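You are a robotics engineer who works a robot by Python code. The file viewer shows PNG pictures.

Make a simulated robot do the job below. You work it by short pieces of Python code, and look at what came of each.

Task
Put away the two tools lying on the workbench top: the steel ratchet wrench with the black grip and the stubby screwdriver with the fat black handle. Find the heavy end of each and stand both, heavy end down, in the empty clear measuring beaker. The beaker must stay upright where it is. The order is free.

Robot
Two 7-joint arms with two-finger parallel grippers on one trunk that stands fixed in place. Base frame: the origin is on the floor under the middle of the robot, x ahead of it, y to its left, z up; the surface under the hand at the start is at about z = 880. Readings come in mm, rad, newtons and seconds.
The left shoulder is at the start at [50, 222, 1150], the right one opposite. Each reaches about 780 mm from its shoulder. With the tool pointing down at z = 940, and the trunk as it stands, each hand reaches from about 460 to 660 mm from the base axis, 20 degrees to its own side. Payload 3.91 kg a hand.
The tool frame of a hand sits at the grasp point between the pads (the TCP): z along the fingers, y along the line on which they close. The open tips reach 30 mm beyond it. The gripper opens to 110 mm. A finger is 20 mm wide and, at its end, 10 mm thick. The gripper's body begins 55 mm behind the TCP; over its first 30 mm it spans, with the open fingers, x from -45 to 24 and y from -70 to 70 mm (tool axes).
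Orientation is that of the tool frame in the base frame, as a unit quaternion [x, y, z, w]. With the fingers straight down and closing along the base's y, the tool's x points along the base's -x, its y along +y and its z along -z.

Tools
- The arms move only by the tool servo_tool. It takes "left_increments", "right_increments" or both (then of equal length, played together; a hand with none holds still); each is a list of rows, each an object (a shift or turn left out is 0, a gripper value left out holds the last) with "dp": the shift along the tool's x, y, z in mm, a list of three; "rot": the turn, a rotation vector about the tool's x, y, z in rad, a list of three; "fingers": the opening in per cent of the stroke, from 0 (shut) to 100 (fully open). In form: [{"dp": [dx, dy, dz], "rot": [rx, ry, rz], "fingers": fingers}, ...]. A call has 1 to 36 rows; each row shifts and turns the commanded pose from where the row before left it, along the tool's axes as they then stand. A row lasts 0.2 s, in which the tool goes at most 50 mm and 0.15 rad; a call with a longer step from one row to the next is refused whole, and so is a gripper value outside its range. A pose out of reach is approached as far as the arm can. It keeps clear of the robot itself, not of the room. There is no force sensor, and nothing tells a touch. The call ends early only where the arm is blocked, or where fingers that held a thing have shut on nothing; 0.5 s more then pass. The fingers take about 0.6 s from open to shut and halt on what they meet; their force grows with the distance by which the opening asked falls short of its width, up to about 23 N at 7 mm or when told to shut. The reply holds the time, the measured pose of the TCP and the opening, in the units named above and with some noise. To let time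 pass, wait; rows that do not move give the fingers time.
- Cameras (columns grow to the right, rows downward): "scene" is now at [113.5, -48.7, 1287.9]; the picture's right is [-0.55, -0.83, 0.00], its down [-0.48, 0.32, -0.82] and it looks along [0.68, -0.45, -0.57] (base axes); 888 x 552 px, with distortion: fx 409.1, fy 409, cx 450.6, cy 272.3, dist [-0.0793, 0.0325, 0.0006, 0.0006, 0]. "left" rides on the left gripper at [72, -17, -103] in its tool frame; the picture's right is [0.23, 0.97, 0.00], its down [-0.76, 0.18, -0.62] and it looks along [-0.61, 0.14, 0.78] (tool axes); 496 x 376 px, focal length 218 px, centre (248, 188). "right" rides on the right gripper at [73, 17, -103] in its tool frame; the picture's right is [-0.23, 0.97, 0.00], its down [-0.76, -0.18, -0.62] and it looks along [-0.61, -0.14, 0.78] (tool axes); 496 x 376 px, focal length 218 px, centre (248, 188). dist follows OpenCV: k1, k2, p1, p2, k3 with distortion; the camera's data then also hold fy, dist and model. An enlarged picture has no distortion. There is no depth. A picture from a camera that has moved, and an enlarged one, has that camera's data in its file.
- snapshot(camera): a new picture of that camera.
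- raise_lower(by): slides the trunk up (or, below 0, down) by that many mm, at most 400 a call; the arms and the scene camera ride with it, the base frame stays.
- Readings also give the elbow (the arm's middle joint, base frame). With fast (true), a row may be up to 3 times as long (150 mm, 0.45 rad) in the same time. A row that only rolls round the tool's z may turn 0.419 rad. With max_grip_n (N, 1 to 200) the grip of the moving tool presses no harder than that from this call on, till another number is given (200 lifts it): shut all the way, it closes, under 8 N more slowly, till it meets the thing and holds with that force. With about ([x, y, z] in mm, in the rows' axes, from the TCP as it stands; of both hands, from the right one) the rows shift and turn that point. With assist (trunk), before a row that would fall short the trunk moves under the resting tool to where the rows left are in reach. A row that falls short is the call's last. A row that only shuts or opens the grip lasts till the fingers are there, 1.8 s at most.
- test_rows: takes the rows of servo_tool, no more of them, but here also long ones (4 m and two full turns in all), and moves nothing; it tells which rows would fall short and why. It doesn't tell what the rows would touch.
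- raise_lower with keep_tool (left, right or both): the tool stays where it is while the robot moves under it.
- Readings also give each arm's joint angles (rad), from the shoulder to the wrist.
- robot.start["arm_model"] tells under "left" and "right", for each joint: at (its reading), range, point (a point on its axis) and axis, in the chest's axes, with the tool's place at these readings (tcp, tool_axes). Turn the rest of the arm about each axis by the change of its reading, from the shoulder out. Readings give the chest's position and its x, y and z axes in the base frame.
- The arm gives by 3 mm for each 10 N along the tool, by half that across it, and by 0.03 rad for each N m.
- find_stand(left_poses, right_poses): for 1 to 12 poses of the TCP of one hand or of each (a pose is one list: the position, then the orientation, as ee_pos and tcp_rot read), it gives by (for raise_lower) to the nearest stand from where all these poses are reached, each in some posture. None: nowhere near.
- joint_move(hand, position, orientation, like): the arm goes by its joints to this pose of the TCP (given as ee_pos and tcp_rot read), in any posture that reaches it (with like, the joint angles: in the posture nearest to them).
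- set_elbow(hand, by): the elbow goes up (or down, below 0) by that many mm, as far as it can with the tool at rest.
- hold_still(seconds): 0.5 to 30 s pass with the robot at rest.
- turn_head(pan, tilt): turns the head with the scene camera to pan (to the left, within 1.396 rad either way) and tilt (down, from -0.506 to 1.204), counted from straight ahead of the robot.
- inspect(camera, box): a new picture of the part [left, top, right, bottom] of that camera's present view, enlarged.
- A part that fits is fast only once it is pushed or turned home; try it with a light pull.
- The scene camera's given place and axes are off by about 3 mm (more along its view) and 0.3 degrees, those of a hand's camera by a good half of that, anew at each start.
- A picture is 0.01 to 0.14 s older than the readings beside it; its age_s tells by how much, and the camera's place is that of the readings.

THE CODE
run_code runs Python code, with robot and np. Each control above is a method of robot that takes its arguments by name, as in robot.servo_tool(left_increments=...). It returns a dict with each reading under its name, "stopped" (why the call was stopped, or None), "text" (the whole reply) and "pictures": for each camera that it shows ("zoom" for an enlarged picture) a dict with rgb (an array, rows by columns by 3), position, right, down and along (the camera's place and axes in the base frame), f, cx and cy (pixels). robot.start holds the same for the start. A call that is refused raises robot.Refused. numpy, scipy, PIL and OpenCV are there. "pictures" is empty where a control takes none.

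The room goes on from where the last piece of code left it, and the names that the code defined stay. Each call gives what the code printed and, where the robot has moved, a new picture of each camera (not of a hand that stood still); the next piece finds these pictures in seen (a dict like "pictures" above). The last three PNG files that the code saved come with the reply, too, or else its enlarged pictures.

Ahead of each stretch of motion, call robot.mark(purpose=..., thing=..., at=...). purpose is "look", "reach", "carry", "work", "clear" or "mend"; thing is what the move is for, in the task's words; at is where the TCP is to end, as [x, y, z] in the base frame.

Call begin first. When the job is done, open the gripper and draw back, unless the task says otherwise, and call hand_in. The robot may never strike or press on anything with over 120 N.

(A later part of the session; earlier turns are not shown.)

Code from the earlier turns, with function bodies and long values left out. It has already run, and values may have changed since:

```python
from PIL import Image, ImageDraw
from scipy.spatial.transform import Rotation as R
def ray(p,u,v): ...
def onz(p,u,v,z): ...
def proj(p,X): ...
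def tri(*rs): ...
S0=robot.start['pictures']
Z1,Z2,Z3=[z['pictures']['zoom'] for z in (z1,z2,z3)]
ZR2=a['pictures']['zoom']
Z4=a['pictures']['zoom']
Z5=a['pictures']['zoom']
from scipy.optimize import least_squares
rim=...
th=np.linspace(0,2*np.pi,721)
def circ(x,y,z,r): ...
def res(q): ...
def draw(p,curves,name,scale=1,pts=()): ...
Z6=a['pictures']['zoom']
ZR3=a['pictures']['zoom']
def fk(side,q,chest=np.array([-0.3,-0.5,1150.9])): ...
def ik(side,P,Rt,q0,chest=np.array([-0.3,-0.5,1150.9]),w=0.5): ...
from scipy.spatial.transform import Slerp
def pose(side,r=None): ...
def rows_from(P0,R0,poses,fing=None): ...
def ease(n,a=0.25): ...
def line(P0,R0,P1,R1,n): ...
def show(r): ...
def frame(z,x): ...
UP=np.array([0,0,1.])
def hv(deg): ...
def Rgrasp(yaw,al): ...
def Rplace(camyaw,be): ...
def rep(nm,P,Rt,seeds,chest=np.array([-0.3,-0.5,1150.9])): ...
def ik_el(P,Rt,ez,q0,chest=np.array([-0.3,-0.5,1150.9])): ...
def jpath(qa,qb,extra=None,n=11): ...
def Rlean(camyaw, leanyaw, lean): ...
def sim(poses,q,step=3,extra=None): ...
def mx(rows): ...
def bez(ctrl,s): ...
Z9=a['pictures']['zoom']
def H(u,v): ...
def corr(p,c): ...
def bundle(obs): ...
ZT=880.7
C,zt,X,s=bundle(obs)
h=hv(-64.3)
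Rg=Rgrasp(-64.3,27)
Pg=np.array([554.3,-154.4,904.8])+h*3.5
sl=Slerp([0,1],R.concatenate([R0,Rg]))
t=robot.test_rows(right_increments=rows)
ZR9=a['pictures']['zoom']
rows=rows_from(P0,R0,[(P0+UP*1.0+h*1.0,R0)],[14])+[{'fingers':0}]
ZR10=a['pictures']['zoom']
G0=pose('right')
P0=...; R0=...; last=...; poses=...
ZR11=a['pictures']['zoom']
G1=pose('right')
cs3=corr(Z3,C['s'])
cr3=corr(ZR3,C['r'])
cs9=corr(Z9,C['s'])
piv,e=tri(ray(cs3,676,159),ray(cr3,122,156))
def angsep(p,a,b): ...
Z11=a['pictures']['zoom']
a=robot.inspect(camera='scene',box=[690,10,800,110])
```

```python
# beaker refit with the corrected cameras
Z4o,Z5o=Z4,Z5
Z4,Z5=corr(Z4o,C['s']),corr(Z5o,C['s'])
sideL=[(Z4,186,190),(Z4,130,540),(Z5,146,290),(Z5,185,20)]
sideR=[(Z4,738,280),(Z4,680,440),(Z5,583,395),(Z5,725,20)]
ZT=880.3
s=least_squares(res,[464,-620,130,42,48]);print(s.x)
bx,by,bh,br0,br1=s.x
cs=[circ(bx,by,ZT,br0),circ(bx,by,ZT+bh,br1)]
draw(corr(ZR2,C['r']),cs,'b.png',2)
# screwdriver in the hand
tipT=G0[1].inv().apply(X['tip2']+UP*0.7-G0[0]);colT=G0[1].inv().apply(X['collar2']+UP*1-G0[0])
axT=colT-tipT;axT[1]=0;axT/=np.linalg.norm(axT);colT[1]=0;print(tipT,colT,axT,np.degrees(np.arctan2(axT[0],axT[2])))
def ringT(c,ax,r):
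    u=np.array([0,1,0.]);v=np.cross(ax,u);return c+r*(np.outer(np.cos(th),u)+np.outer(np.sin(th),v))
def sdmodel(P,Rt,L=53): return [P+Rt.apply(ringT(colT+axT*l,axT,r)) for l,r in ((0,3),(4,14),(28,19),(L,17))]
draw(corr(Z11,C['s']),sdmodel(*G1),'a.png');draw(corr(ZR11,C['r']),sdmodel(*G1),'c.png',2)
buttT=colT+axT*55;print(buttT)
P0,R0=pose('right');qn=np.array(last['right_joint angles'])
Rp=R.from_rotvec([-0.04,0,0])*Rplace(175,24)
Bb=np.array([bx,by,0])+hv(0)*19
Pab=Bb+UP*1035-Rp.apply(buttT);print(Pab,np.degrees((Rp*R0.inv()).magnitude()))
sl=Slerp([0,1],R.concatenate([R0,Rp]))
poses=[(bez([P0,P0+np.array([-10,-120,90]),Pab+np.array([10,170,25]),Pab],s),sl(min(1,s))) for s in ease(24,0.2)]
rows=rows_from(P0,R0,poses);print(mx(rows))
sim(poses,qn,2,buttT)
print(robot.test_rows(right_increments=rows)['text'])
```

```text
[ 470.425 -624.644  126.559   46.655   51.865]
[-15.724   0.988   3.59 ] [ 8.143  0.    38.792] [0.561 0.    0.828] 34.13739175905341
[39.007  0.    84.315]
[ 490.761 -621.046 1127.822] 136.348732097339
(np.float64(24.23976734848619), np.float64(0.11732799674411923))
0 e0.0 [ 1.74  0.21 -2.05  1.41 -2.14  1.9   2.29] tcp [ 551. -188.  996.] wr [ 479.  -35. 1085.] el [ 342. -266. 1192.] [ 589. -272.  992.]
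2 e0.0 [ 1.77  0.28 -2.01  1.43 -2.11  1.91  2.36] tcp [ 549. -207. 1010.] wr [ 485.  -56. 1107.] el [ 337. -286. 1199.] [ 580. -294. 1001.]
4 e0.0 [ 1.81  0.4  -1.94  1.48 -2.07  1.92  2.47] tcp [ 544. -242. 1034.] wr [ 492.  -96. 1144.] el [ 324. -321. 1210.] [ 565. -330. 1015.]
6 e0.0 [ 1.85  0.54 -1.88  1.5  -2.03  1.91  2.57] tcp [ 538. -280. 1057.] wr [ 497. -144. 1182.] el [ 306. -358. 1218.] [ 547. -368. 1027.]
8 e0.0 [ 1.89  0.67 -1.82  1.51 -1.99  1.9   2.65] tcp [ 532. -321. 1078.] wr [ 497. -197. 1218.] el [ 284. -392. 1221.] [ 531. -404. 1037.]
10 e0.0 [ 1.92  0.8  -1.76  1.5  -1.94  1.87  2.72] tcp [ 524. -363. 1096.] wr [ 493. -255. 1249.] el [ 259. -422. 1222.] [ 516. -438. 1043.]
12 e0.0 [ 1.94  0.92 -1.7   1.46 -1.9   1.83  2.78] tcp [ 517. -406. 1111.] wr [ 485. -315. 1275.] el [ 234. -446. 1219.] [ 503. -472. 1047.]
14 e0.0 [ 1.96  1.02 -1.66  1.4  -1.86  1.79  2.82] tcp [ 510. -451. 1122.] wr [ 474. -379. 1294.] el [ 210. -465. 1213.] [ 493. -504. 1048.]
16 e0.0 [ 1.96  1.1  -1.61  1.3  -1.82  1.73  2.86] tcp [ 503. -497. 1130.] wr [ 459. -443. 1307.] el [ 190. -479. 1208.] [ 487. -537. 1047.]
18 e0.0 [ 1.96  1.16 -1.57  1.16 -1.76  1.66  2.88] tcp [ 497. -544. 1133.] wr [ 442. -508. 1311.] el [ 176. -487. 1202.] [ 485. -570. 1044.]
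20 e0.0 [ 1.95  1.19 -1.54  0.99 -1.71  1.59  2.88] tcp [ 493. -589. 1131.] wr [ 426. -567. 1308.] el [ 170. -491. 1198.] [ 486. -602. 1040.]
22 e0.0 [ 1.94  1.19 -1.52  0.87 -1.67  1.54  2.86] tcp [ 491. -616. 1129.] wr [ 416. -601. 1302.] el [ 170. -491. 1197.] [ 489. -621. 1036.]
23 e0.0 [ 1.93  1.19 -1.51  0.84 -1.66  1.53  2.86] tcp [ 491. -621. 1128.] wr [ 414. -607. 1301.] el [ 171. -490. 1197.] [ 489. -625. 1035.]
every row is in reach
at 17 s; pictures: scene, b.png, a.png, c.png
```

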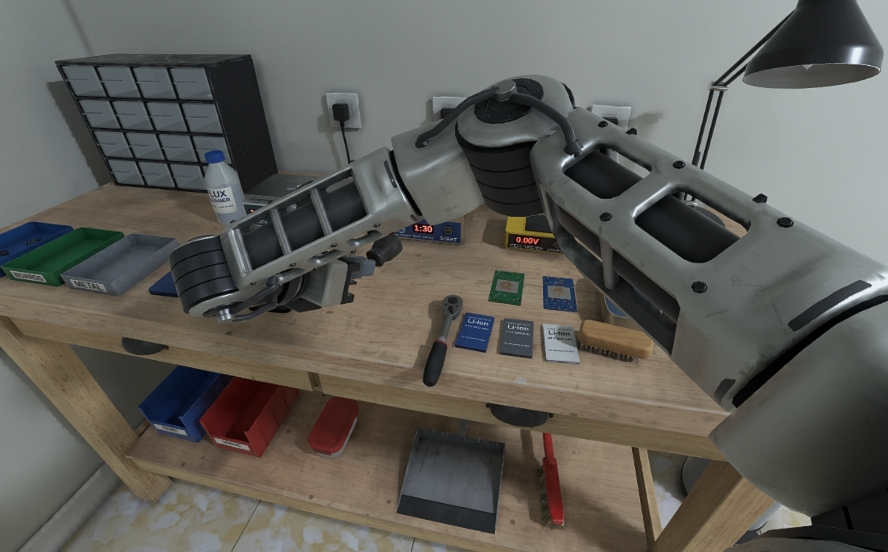

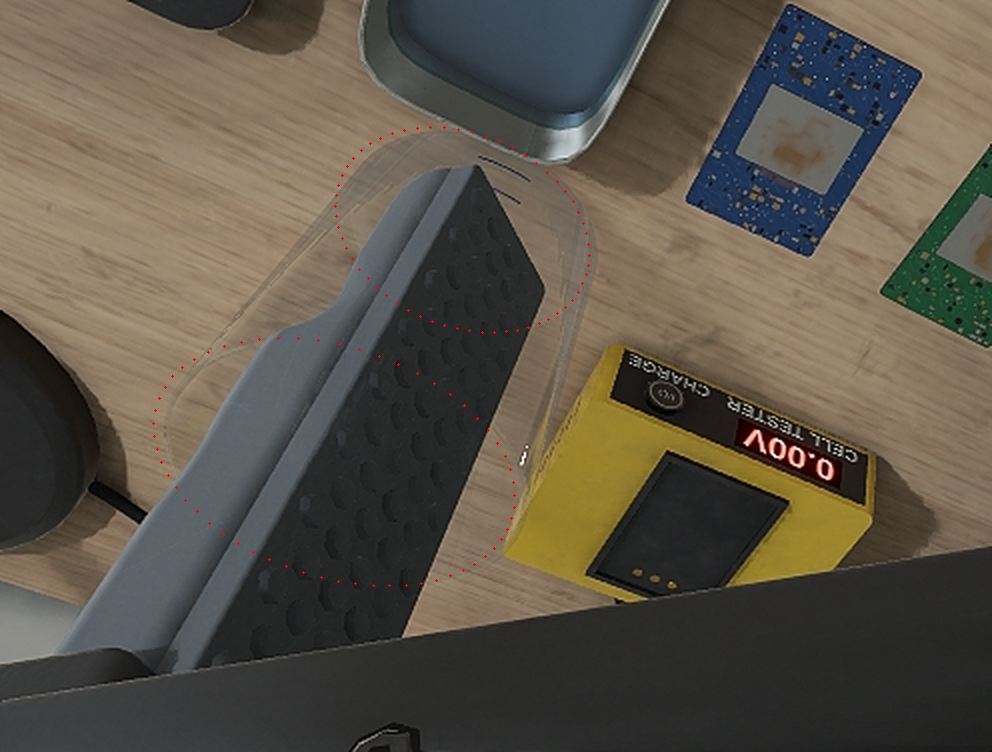

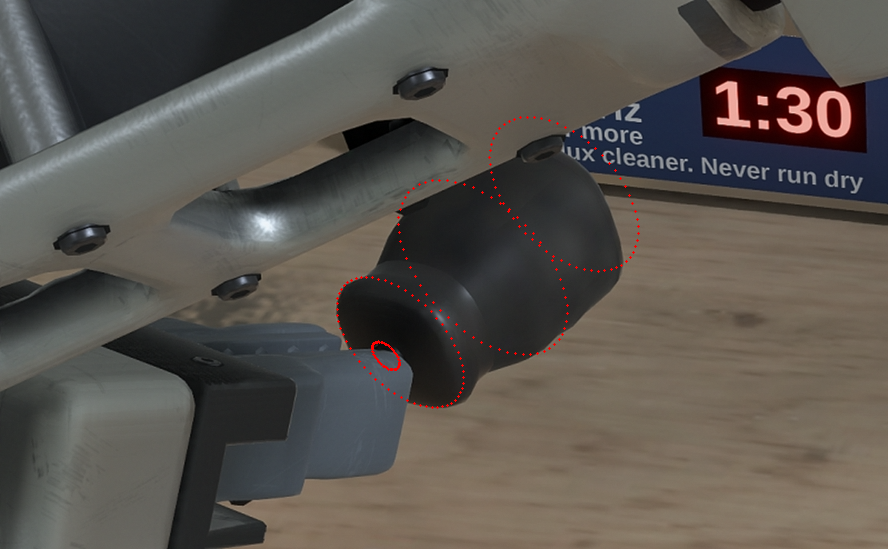

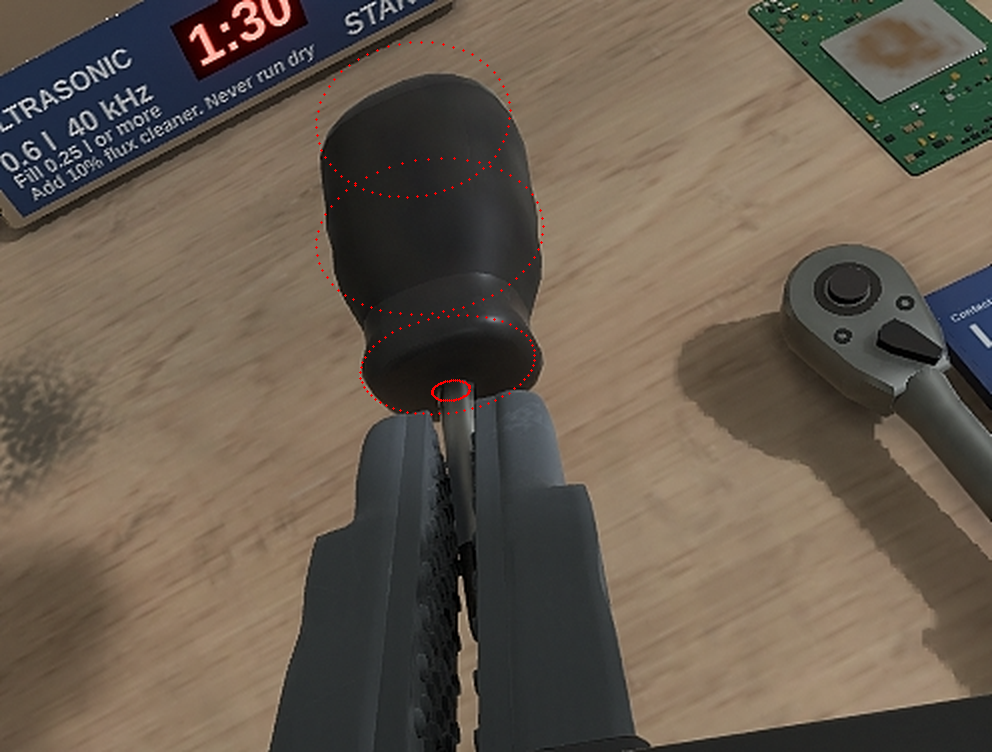

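```python
ctrl=[P0,P0+np.array([-10,-120,90]),Pab+np.array([10,170,25]),Pab]
poses=[(bez(ctrl,s*0.8),sl(min(1,s*0.86))) for s in ease(19,0.2)]
rows=rows_from(P0,R0,poses);print(mx(rows))
t=robot.test_rows(right_increments=rows);print(t['text'])
if t['text'].startswith('every row'):
    robot.mark(purpose='carry',thing='stubby screwdriver',at=[490,-622,976])
    last=robot.servo_tool(right_increments=rows);show(last)
    G2=pose('right')
    sc=robot.snapshot(camera='scene')['pictures']['scene']
    u,v=proj(sc,G2[0]+G2[1].apply(colT+axT*15))[0]
    a=robot.inspect(camera='scene',box=[int(u-50),int(v-40),int(u+50),int(v+40)]); Z13=a['pictures']['zoom']
    draw(corr(Z13,C['s']),sdmodel(*G2,L=49),'a.png')
```

```text
(np.float64(23.735968770977177), np.float64(0.12745525541045424))
every row is in reach
stopped None
clock 21.2
left_ee_pos [400.5, 263.3, 1131.9]
right_ee_pos [499.2, -521.8, 1133.9]
right_tcp_rot [-0.094, 0.979, -0.107, 0.142]
right_opening 5.4
right_joint angles [1.997, 1.166, -1.625, 1.243, -1.73, 1.649, 2.985]
right_elbow [175.3, -486.9, 1208.1]
chest position [-0.6, -0.3, 1150.5]
at 21 s; pictures: scene, right, a.png
```

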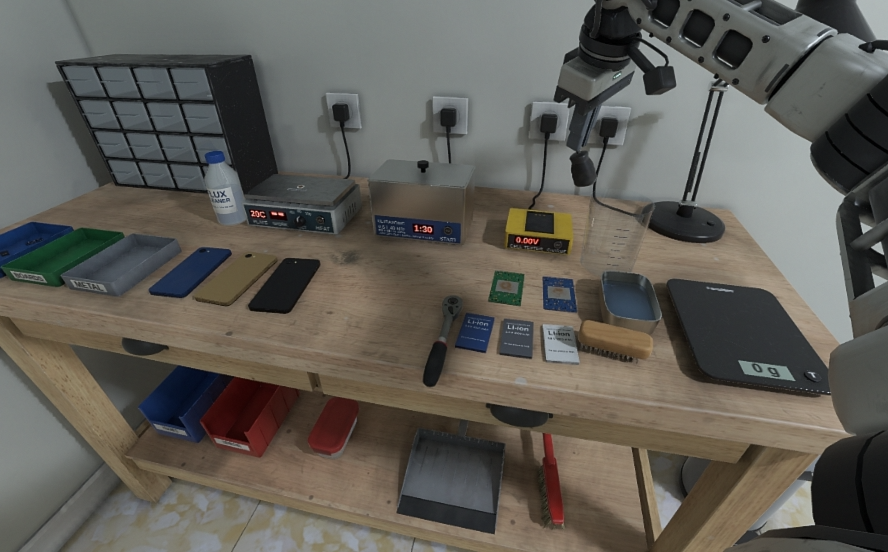

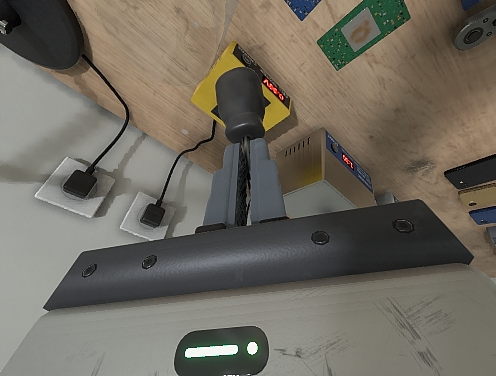

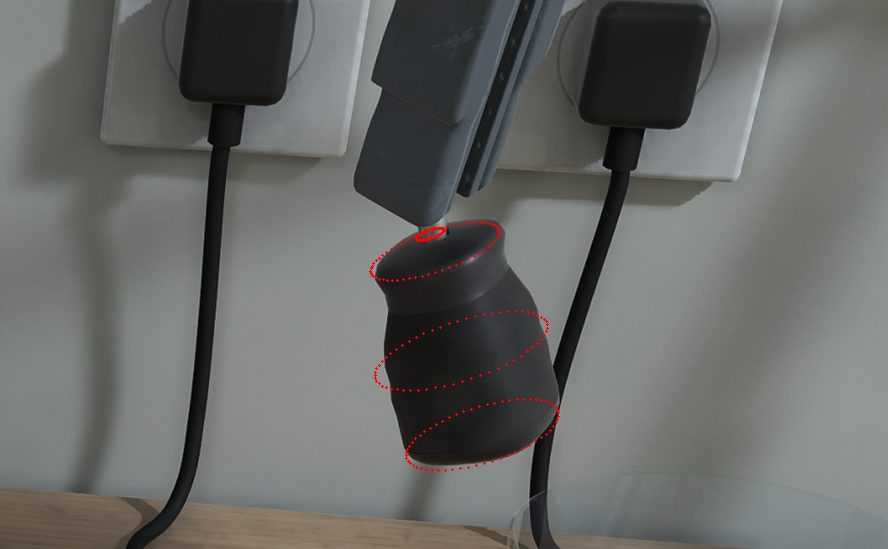

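```python
a=robot.inspect(camera='scene',box=[520,30,700,200]); Z14=a['pictures']['zoom']
P0,R0=pose('right')
def seg(a,b,n=40): return np.linspace(a,b,n)
def boxT(x0,x1,y0,y1,z): return np.vstack([seg([x0,y0,z],[x1,y0,z]),seg([x1,y0,z],[x1,y1,z]),seg([x1,y1,z],[x0,y1,z]),seg([x0,y1,z],[x0,y0,z])])
draw(corr(Z14,C['s']),[P0+R0.apply(boxT(-45,24,-70,70,-55)),P0+R0.apply(boxT(-10,10,-13,13,30)),P0+R0.apply(boxT(-12,12,-20,20,-30))],'a.png',2)
a=robot.inspect(camera='scene',box=[550,160,700,310]); Z15=a['pictures']['zoom']
draw(corr(Z15,C['s']),cs,'b.png')
Image.fromarray(np.clip(Z13['rgb'][180:500,320:620].astype(float)*2,0,255).astype('uint8')).resize((750,800),Image.LANCZOS).save('c.png')
```

```text
at 21 s; pictures: a.png, b.png, c.png
```

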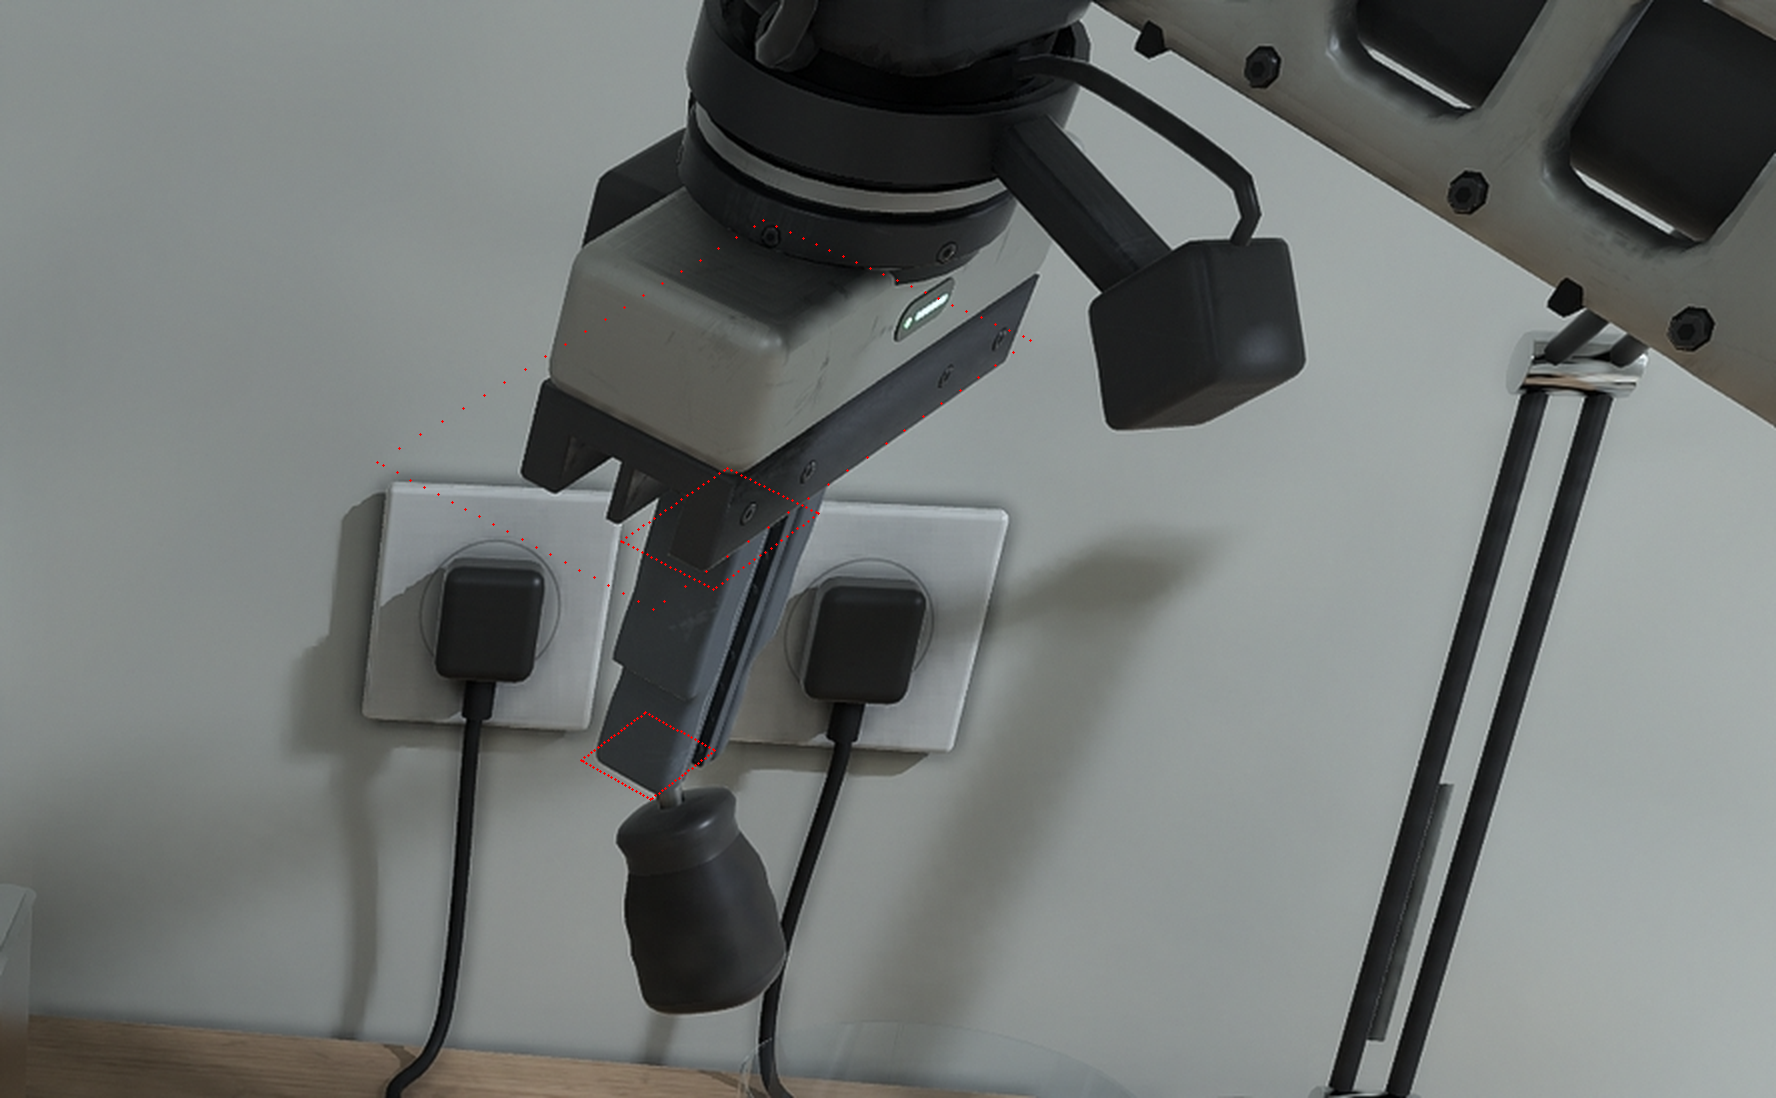

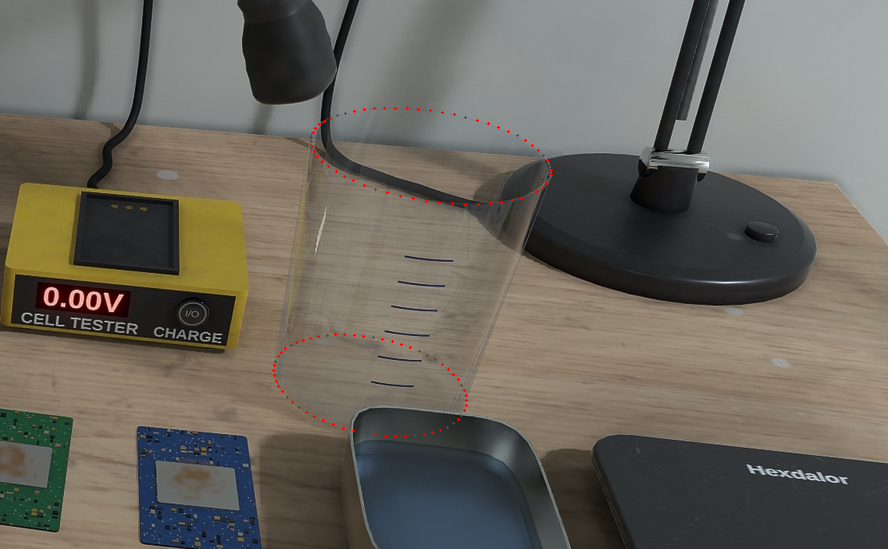

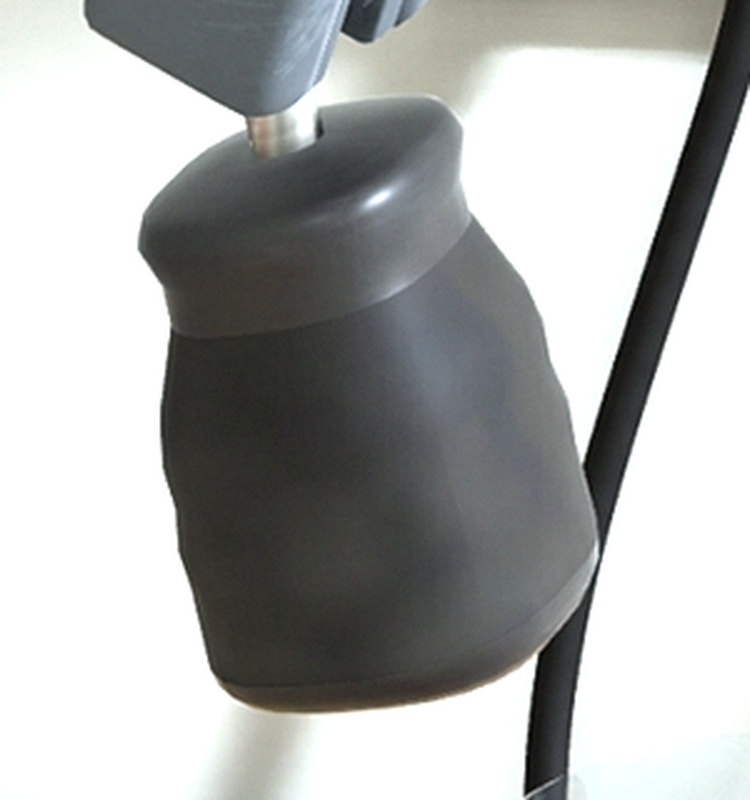

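```python
buttT=colT+axT*50
bx,by=470.8,-624.0
Rp=R.from_rotvec([-0.025,0,0])*Rplace(181,22)
Bb=np.array([bx,by,0])+hv(0)*13
def grip_pts(op):
    w=op/2
    pts=[boxT(-10,10,-w-10,w+10,30),boxT(-11,11,-w-15,w+15,5),boxT(-12,12,-w-18,w+18,-25),boxT(-13,13,-w-20,w+20,-50)]
    xs,ys=np.meshgrid(np.linspace(-24,24,17),np.linspace(-62,62,41))
    return np.vstack(pts),np.c_[xs.ravel(),ys.ravel(),np.full(xs.size,-55)]
def walld(W):
    r=np.hypot(W[:,0]-bx,W[:,1]-by);z=W[:,2]-ZT;zc=np.clip(z,0,bh)
    return np.hypot(r-(br0-1+(br1-br0)*zc/bh),z-zc).min()-1
def clr(P,Rt,op): return [round(walld(P+Rt.apply(g)),1) for g in grip_pts(op)]
Pfin=Bb+UP*885.5-Rp.apply(buttT);print(Pfin,clr(Pfin,Rp,6),clr(Pfin,Rp,18))
P0,R0=pose('right');qn=np.array(last['right_joint angles'])
Pmid=Pfin+UP*75+np.array([-4,0,0])
sl=Slerp([0,1],R.concatenate([R0,Rp]))
ctrl=[P0,np.array([Pmid[0]+3,Pmid[1]+25,1140]),np.array([Pmid[0],Pmid[1]-2,1138]),Pmid]
poses=[(bez(ctrl,s),sl(min(1,s*1.6))) for s in ease(14,0.25)]
for P,Rt in poses: print(np.round(P),clr(P,Rt,6),round(walld(np.vstack(sdmodel(P,Rt,50))),1))
rows=rows_from(P0,R0,poses);print(mx(rows))
sim(poses+line(Pmid,Rp,Pfin,Rp,4),qn,2,buttT)
t=robot.test_rows(right_increments=rows_from(P0,R0,poses+line(Pmid,Rp,Pfin,Rp,4)));print(t['text'])
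```

```text
[ 487.33  -621.741  973.371] [np.float64(7.7), np.float64(6.5)] [np.float64(5.2), np.float64(6.5)]
[ 498. -527. 1134.] [np.float64(103.5), np.float64(178.9)] 45.6
[ 497. -537. 1135.] [np.float64(101.4), np.float64(177.0)] 42.6
[ 494. -552. 1136.] [np.float64(98.8), np.float64(174.6)] 39.3
[ 492. -567. 1136.] [np.float64(96.1), np.float64(171.9)] 36.7
[ 490. -580. 1135.] [np.float64(93.8), np.float64(169.0)] 35.1
[ 488. -591. 1132.] [np.float64(91.3), np.float64(165.2)] 33.6
[ 486. -601. 1127.] [np.float64(87.6), np.float64(160.1)] 31.2
[ 485. -608. 1120.] [np.float64(82.2), np.float64(153.2)] 27.4
[ 484. -614. 1110.] [np.float64(74.4), np.float64(143.6)] 23.7
[ 484. -618. 1098.] [np.float64(64.1), np.float64(131.0)] 23.0
[ 484. -621. 1082.] [np.float64(51.0), np.float64(115.1)] 18.0
[ 483. -622. 1066.] [np.float64(36.9), np.float64(99.3)] 17.2
[ 483. -622. 1054.] [np.float64(26.5), np.float64(87.5)] 16.7
[ 483. -622. 1048.] [np.float64(21.6), np.float64(81.5)] 16.5
(np.float64(15.984548749204746), np.float64(0.03866161626252307))
0 e0.0 [ 2.    1.17 -1.62  1.22 -1.72  1.65  2.97] tcp [ 498. -527. 1134.] wr [ 441. -494. 1312.] el [ 173. -488. 1205.] [ 488. -549. 1050.]
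2 e0.0 [ 2.    1.18 -1.61  1.13 -1.7   1.63  2.91] tcp [ 494. -552. 1136.] wr [ 434. -525. 1314.] el [ 170. -490. 1204.] [ 485. -570. 1050.]
4 e0.0 [ 1.99  1.19 -1.6   1.01 -1.67  1.61  2.84] tcp [ 490. -580. 1135.] wr [ 426. -562. 1313.] el [ 168. -491. 1203.] [ 482. -592. 1048.]
6 e0.0 [ 1.97  1.19 -1.58  0.91 -1.62  1.58  2.79] tcp [ 486. -601. 1127.] wr [ 418. -592. 1304.] el [ 168. -491. 1201.] [ 481. -607. 1039.]
8 e0.0 [ 1.93  1.21 -1.58  0.86 -1.58  1.54  2.77] tcp [ 484. -614. 1110.] wr [ 413. -611. 1286.] el [ 166. -493. 1194.] [ 481. -616. 1022.]
10 e0.0 [ 1.87  1.24 -1.59  0.88 -1.55  1.47  2.75] tcp [ 484. -621. 1082.] wr [ 412. -618. 1258.] el [ 161. -497. 1184.] [ 480. -623.  994.]
12 e0.0 [ 1.81  1.27 -1.6   0.91 -1.52  1.4   2.76] tcp [ 483. -622. 1054.] wr [ 412. -619. 1231.] el [ 155. -500. 1175.] [ 480. -624.  967.]
14 e0.0 [ 1.76  1.28 -1.61  0.93 -1.49  1.35  2.76] tcp [ 484. -622. 1034.] wr [ 413. -619. 1210.] el [ 152. -502. 1169.] [ 481. -624.  946.]
16 e0.0 [ 1.65  1.29 -1.64  0.95 -1.44  1.23  2.76] tcp [ 487. -622.  988.] wr [ 415. -619. 1164.] el [ 151. -503. 1157.] [ 483. -624.  900.]
17 e0.0 [ 1.62  1.29 -1.65  0.94 -1.42  1.19  2.75] tcp [ 487. -622.  973.] wr [ 416. -619. 1150.] el [ 152. -503. 1154.] [ 484. -624.  886.]
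every row is in reach
at 21 s; pictures: scene
```

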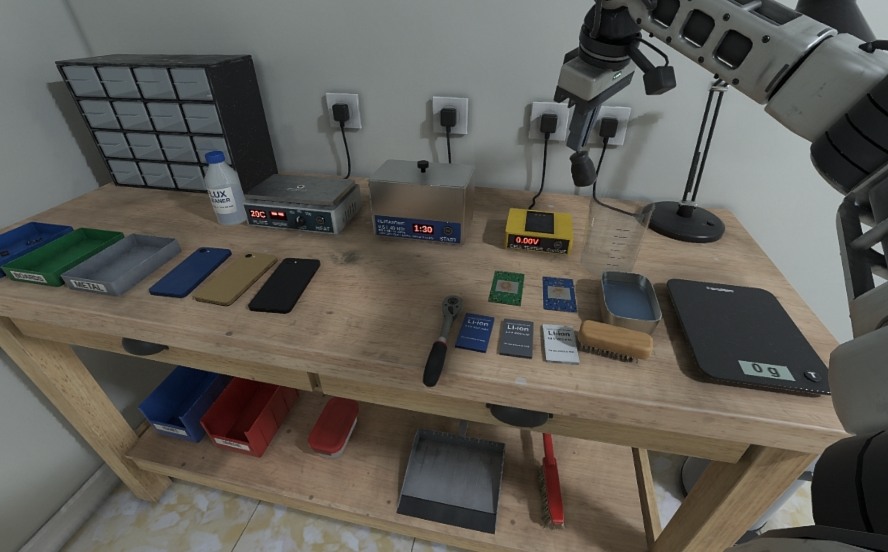

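```python
robot.mark(purpose='carry',thing='stubby screwdriver',at=[float(x) for x in Pfin])
last=robot.servo_tool(right_increments=rows);show(last)
G3=pose('right')
a=robot.inspect(camera='scene',box=[550,140,700,290]); Z16=a['pictures']['zoom']
cs=[circ(bx,by,ZT,br0),circ(bx,by,ZT+bh,br1)]
draw(corr(Z16,C['s']),cs+sdmodel(*G3,L=48),'a.png')
ZR12=robot.snapshot(camera='right')['pictures']['right']
draw(corr(ZR12,C['r']),cs,'b.png',2)
ZR13=robot.inspect(camera='right',box=[110,0,370,200])['pictures']['zoom']
draw(corr(ZR13,C['r']),cs,'c.png',2)
```

```text
stopped None
clock 24.3
left_ee_pos [400.6, 263.1, 1131.9]
right_ee_pos [483.9, -623.1, 1047.5]
right_tcp_rot [-0.008, 0.981, -0.009, 0.192]
right_opening 5.3
right_joint angles [1.765, 1.276, -1.564, 0.923, -1.522, 1.391, 2.765]
right_elbow [154.9, -500.7, 1169.3]
chest position [-0.6, -0.5, 1150.5]
at 24 s; pictures: scene, right, a.png, b.png, c.png
```

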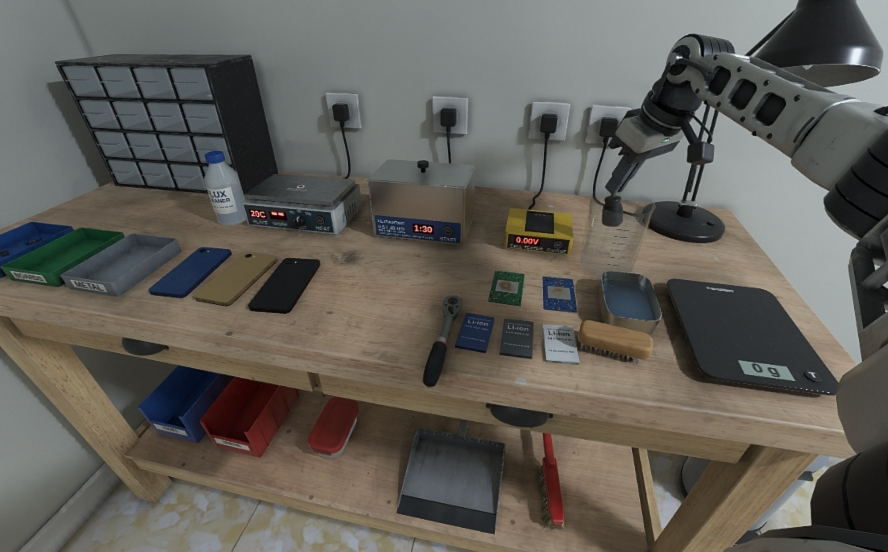

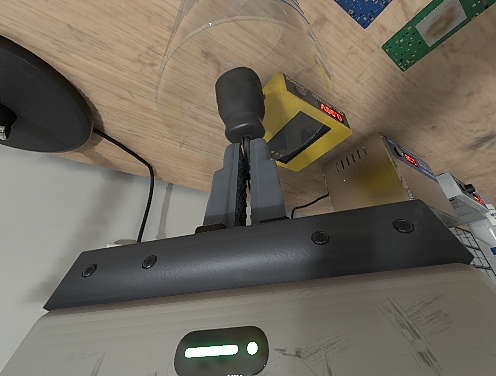

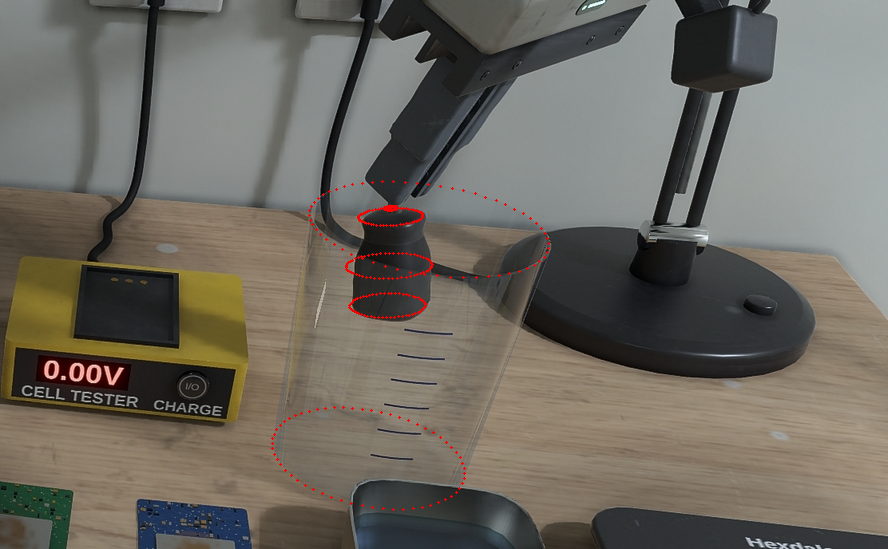

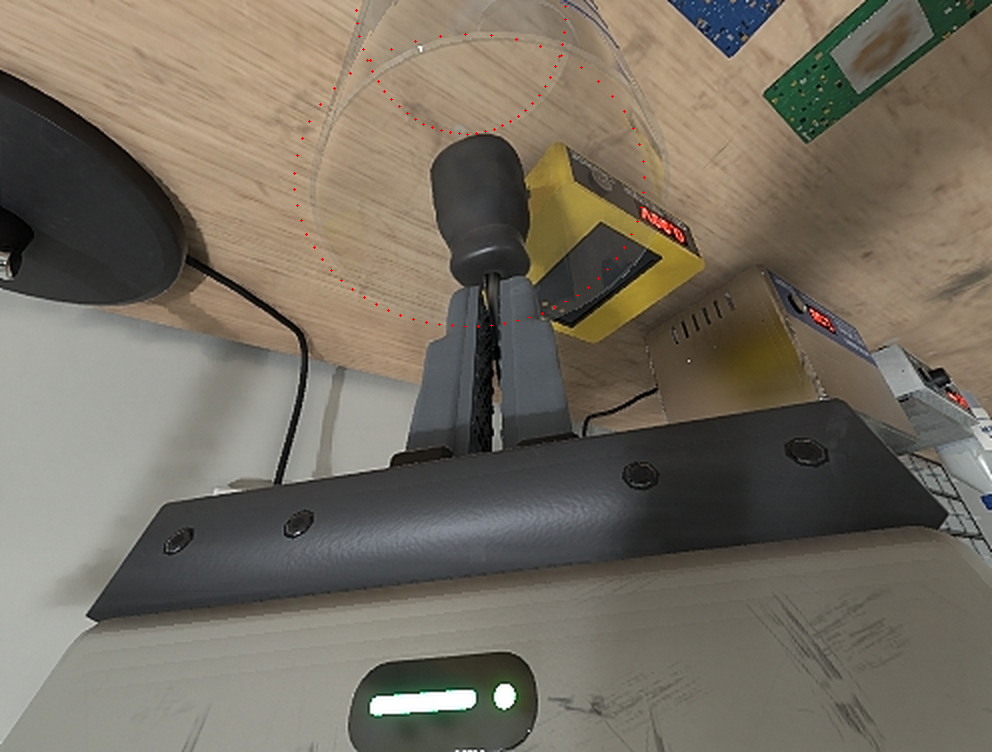

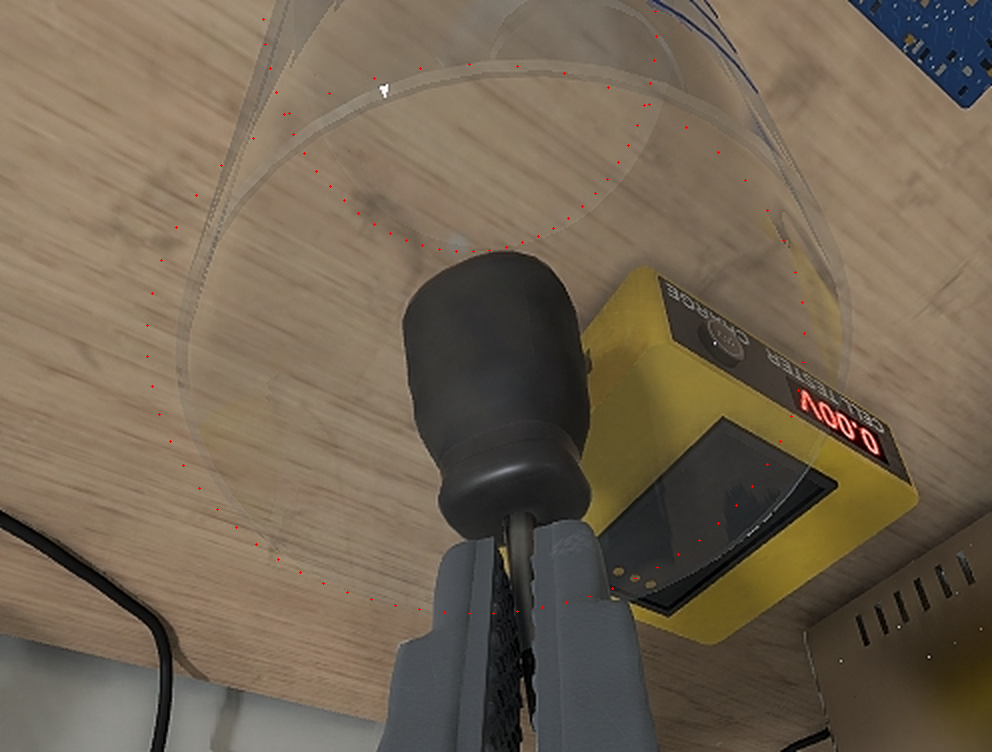

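```python
rim2=[H(*p) for p in [(177,355),(188,280),(228,203),(300,128),(385,82),(520,60),(640,78),(740,128),(810,205),(848,290),(848,380),(815,465),(760,533),(690,580),(230,500),(190,425)]]
c13=corr(ZR13,C['r'])
def res2(q):
    x,y,z,r=q;out=[]
    for p,L in ((Z4,rim),(c13,rim2)):
        for u,v in L:
            P=onz(p,u,v,z);out.append(np.hypot(P[0]-x,P[1]-y)-r)
    return out
s=least_squares(res2,[470,-620,1007,51]);print(s.x,np.round(s.fun,1))
for uv in [(662,100),(630,175),(560,235),(330,150),(400,228)]:
    P=onz(c13,*H(*uv),881);print(P,np.hypot(*(P[:2]-s.x[:2])))
print('pcb',onz(corr(ZR12,C['r']),382,47,882),onz(corr(S0['scene'],C['s']),524,273,882))
```

```text
[ 467.925 -617.81  1010.215   51.349] [-1.1 -1.3 -1.7 -2.1 -1.  -0.5  0.5  1.1  1.4  1.9  2.2  2.1  1.5  0.5
 -2.3 -1.7 -0.  -0.5 -1.1 -1.2 -1.4 -1.9 -2.  -1.8 -1.6 -0.4  0.7  2.1
  3.8  4.4  1.1  0.4]
[ 489.117 -577.217  881.   ] 45.791242952302085
[ 505.298 -586.867  881.   ] 48.51998928709049
[ 516.982 -608.215  881.   ] 49.98628543403897
[ 480.733 -662.929  881.   ] 46.90187901046212
[ 504.208 -652.043  881.   ] 49.88323601159812
pcb [ 531.784 -476.678  882.   ] [ 531.238 -477.311  882.   ]
at 24 s; pictures: none, as the robot has not moved
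```

```python
for z in (1004,1007,1010,1013):
    for p,L in ((Z4,rim),(c13,rim2),(ZR13,rim2)):
        W=np.array([onz(p,u,v,z) for u,v in L])
        s=least_squares(lambda q:np.hypot(W[:,0]-q[0],W[:,1]-q[1])-q[2],[470,-620,51]);print(z,s.x,np.round(s.fun.std(),2))
P0,R0=G3;w=2.7
print(proj(c13,P0+R0.apply([[10,w,30],[10,-w,30],colT]))*2)
```

```text
1004 [ 473.787 -630.672   52.28 ] 0.52
1004 [ 476.857 -619.079   55.715] 0.46
1004 [ 478.646 -619.68    56.642] 0.47
1007 [ 470.008 -624.531   51.73 ] 0.51
1007 [ 474.151 -618.701   54.214] 0.45
1007 [ 475.936 -619.309   55.141] 0.46
1010 [ 466.229 -618.39    51.18 ] 0.51
1010 [ 471.445 -618.323   52.714] 0.44
1010 [ 473.226 -618.939   53.64 ] 0.45
1013 [ 462.451 -612.249   50.63 ] 0.5
1013 [ 468.739 -617.944   51.214] 0.42
1013 [ 470.517 -618.568   52.139] 0.44
[[524.438 526.476]
 [494.895 532.843]
 [512.766 517.24 ]]
at 24 s; pictures: none, as the robot has not moved
```

```python
bx,by,bh,br0,br1=470.0,-618.5,130,46.5,52
Rp=Rplace(181,19)
Bb=np.array([bx,by,0])+hv(0)*11
Pfin=Bb+UP*886.3-Rp.apply(buttT);print(Pfin,clr(Pfin,Rp,6),clr(Pfin,Rp,16))
P0,R0=pose('right')
sl=Slerp([0,1],R.concatenate([R0,Rp]))
poses=[(bez([P0,Pfin+np.array([-1,0,35]),Pfin],s),sl(min(1,s*1.5))) for s in ease(9,0.4)]
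print([clr(P,Rt,6) for P,Rt in poses][-4:])
robot.mark(purpose='carry',thing='stubby screwdriver',at=[float(x) for x in Pfin])
last=robot.servo_tool(right_increments=rows_from(P0,R0,poses));show(last)
G4=pose('right');print(G4[0]+G4[1].apply(buttT),clr(*G4,6),clr(*G4,16))
a=robot.inspect(camera='scene',box=[550,160,700,290]); Z17=a['pictures']['zoom']
cs=[circ(bx,by,ZT,br0),circ(bx,by,ZT+bh,br1)]
draw(corr(Z17,C['s']),cs,'a.png')
ZR14=robot.inspect(camera='right',box=[60,0,436,260])['pictures']['zoom']
draw(corr(ZR14,C['r']),cs,'c.png',2)
```

```text
[ 489.125 -618.358  973.894] [np.float64(6.8), np.float64(6.8)] [np.float64(5.0), np.float64(6.8)]
[[np.float64(8.2), np.float64(25.1)], [np.float64(7.5), np.float64(15.7)], [np.float64(7.0), np.float64(9.7)], [np.float64(6.8), np.float64(6.8)]]
stopped None
clock 26.4
left_ee_pos [400.1, 263.7, 1132.0]
right_ee_pos [489.2, -616.9, 975.7]
right_tcp_rot [-0.01, 0.986, -0.001, 0.167]
right_opening 5.4
right_joint angles [1.588, 1.246, -1.585, 0.888, -1.443, 1.264, 2.744]
right_elbow [165.3, -494.4, 1154.3]
chest position [-1.0, 0.1, 1150.6]
[ 481.425 -617.516  888.076] [np.float64(6.4), np.float64(8.3)] [np.float64(4.5), np.float64(8.3)]
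at 26 s; pictures: scene, right, a.png, c.png
```

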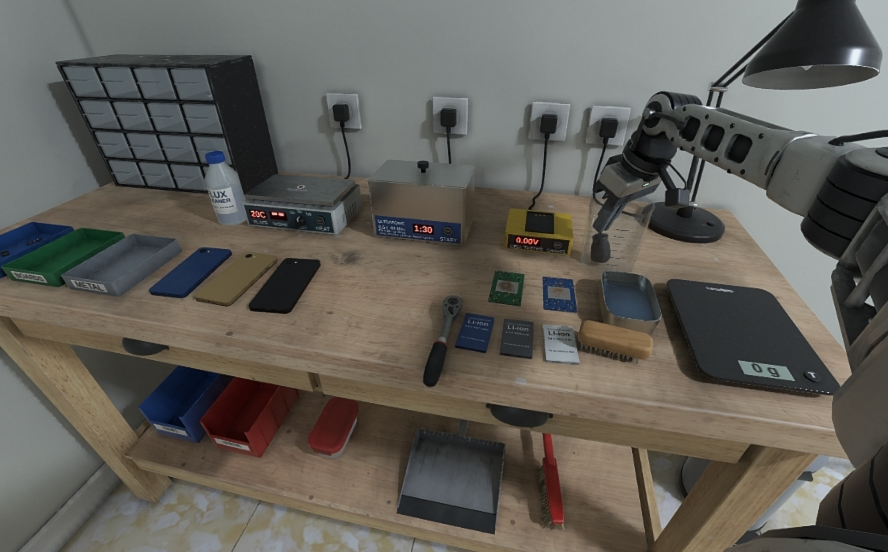

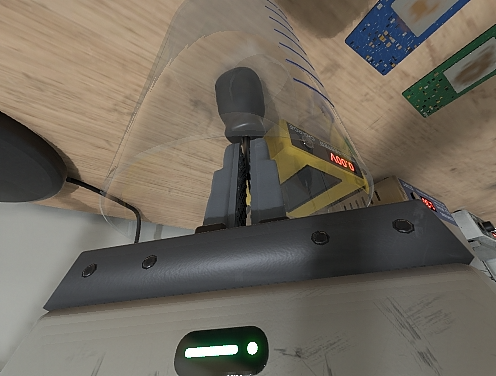

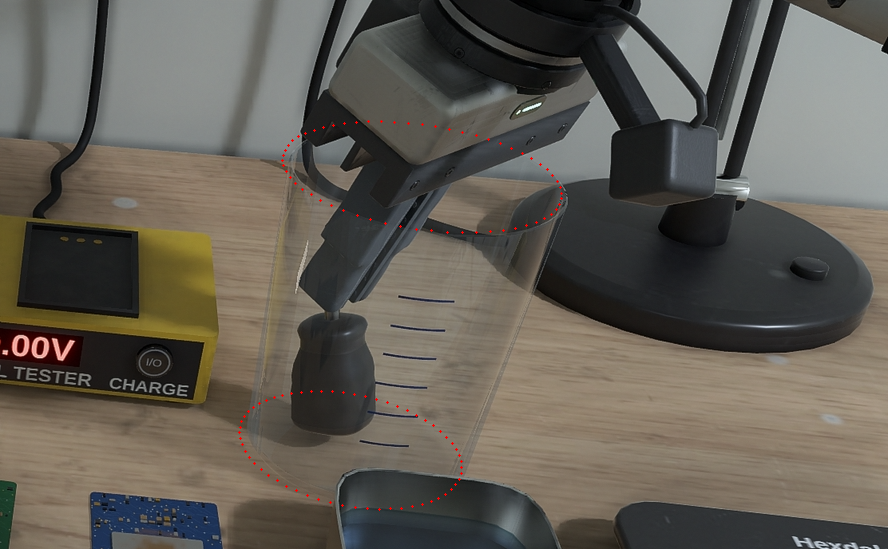

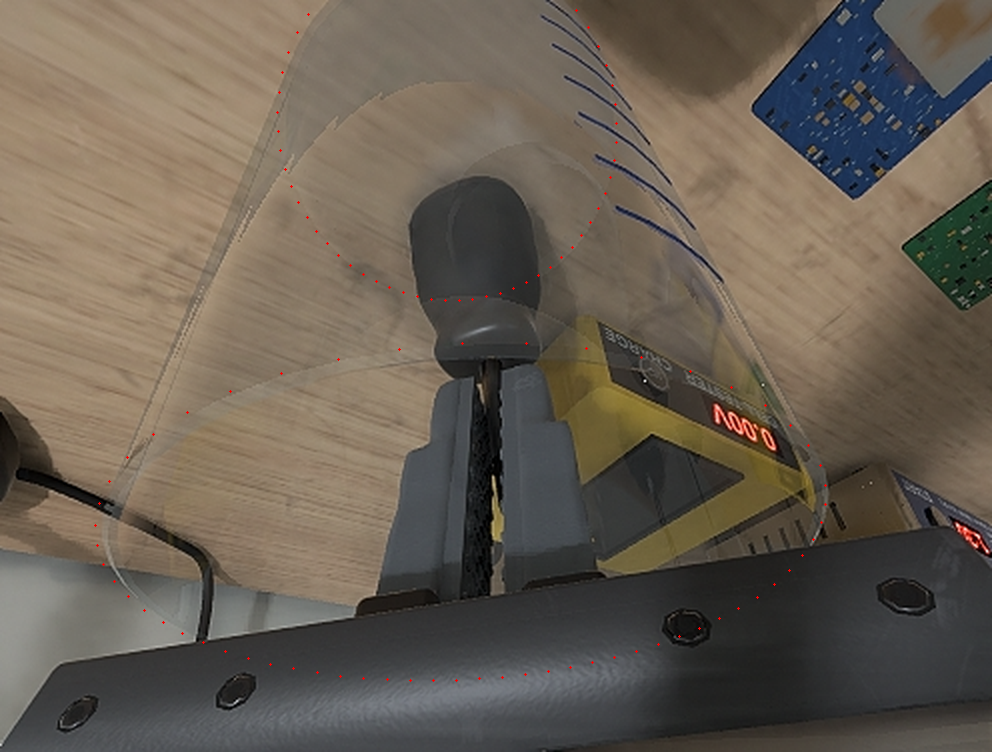

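```python
P0,R0=pose('right')
last=robot.servo_tool(right_increments=rows_from(P0,R0,[(P0+np.array([0.3,-1,-2.0]),R0)])+[{},{'fingers':14},{},{}]);show(last)
a=robot.inspect(camera='scene',box=[560,180,680,285]); Z18=a['pictures']['zoom']
Image.fromarray(Z18['rgb']).save('a.png')
ZR15=robot.inspect(camera='right',box=[130,10,366,200])['pictures']['zoom']
draw(corr(ZR15,C['r']),cs,'c.png',2)
```

```text
stopped None
clock 27.7
left_ee_pos [400.4, 263.4, 1132.0]
right_ee_pos [490.0, -617.2, 971.1]
right_tcp_rot [-0.009, 0.986, 0.002, 0.164]
right_opening 15.6
right_joint angles [1.58, 1.237, -1.585, 0.869, -1.435, 1.264, 2.733]
right_elbow [164.4, -499.7, 1154.7]
chest position [-0.7, -0.2, 1150.5]
at 28 s; pictures: scene, right, a.png, c.png
```

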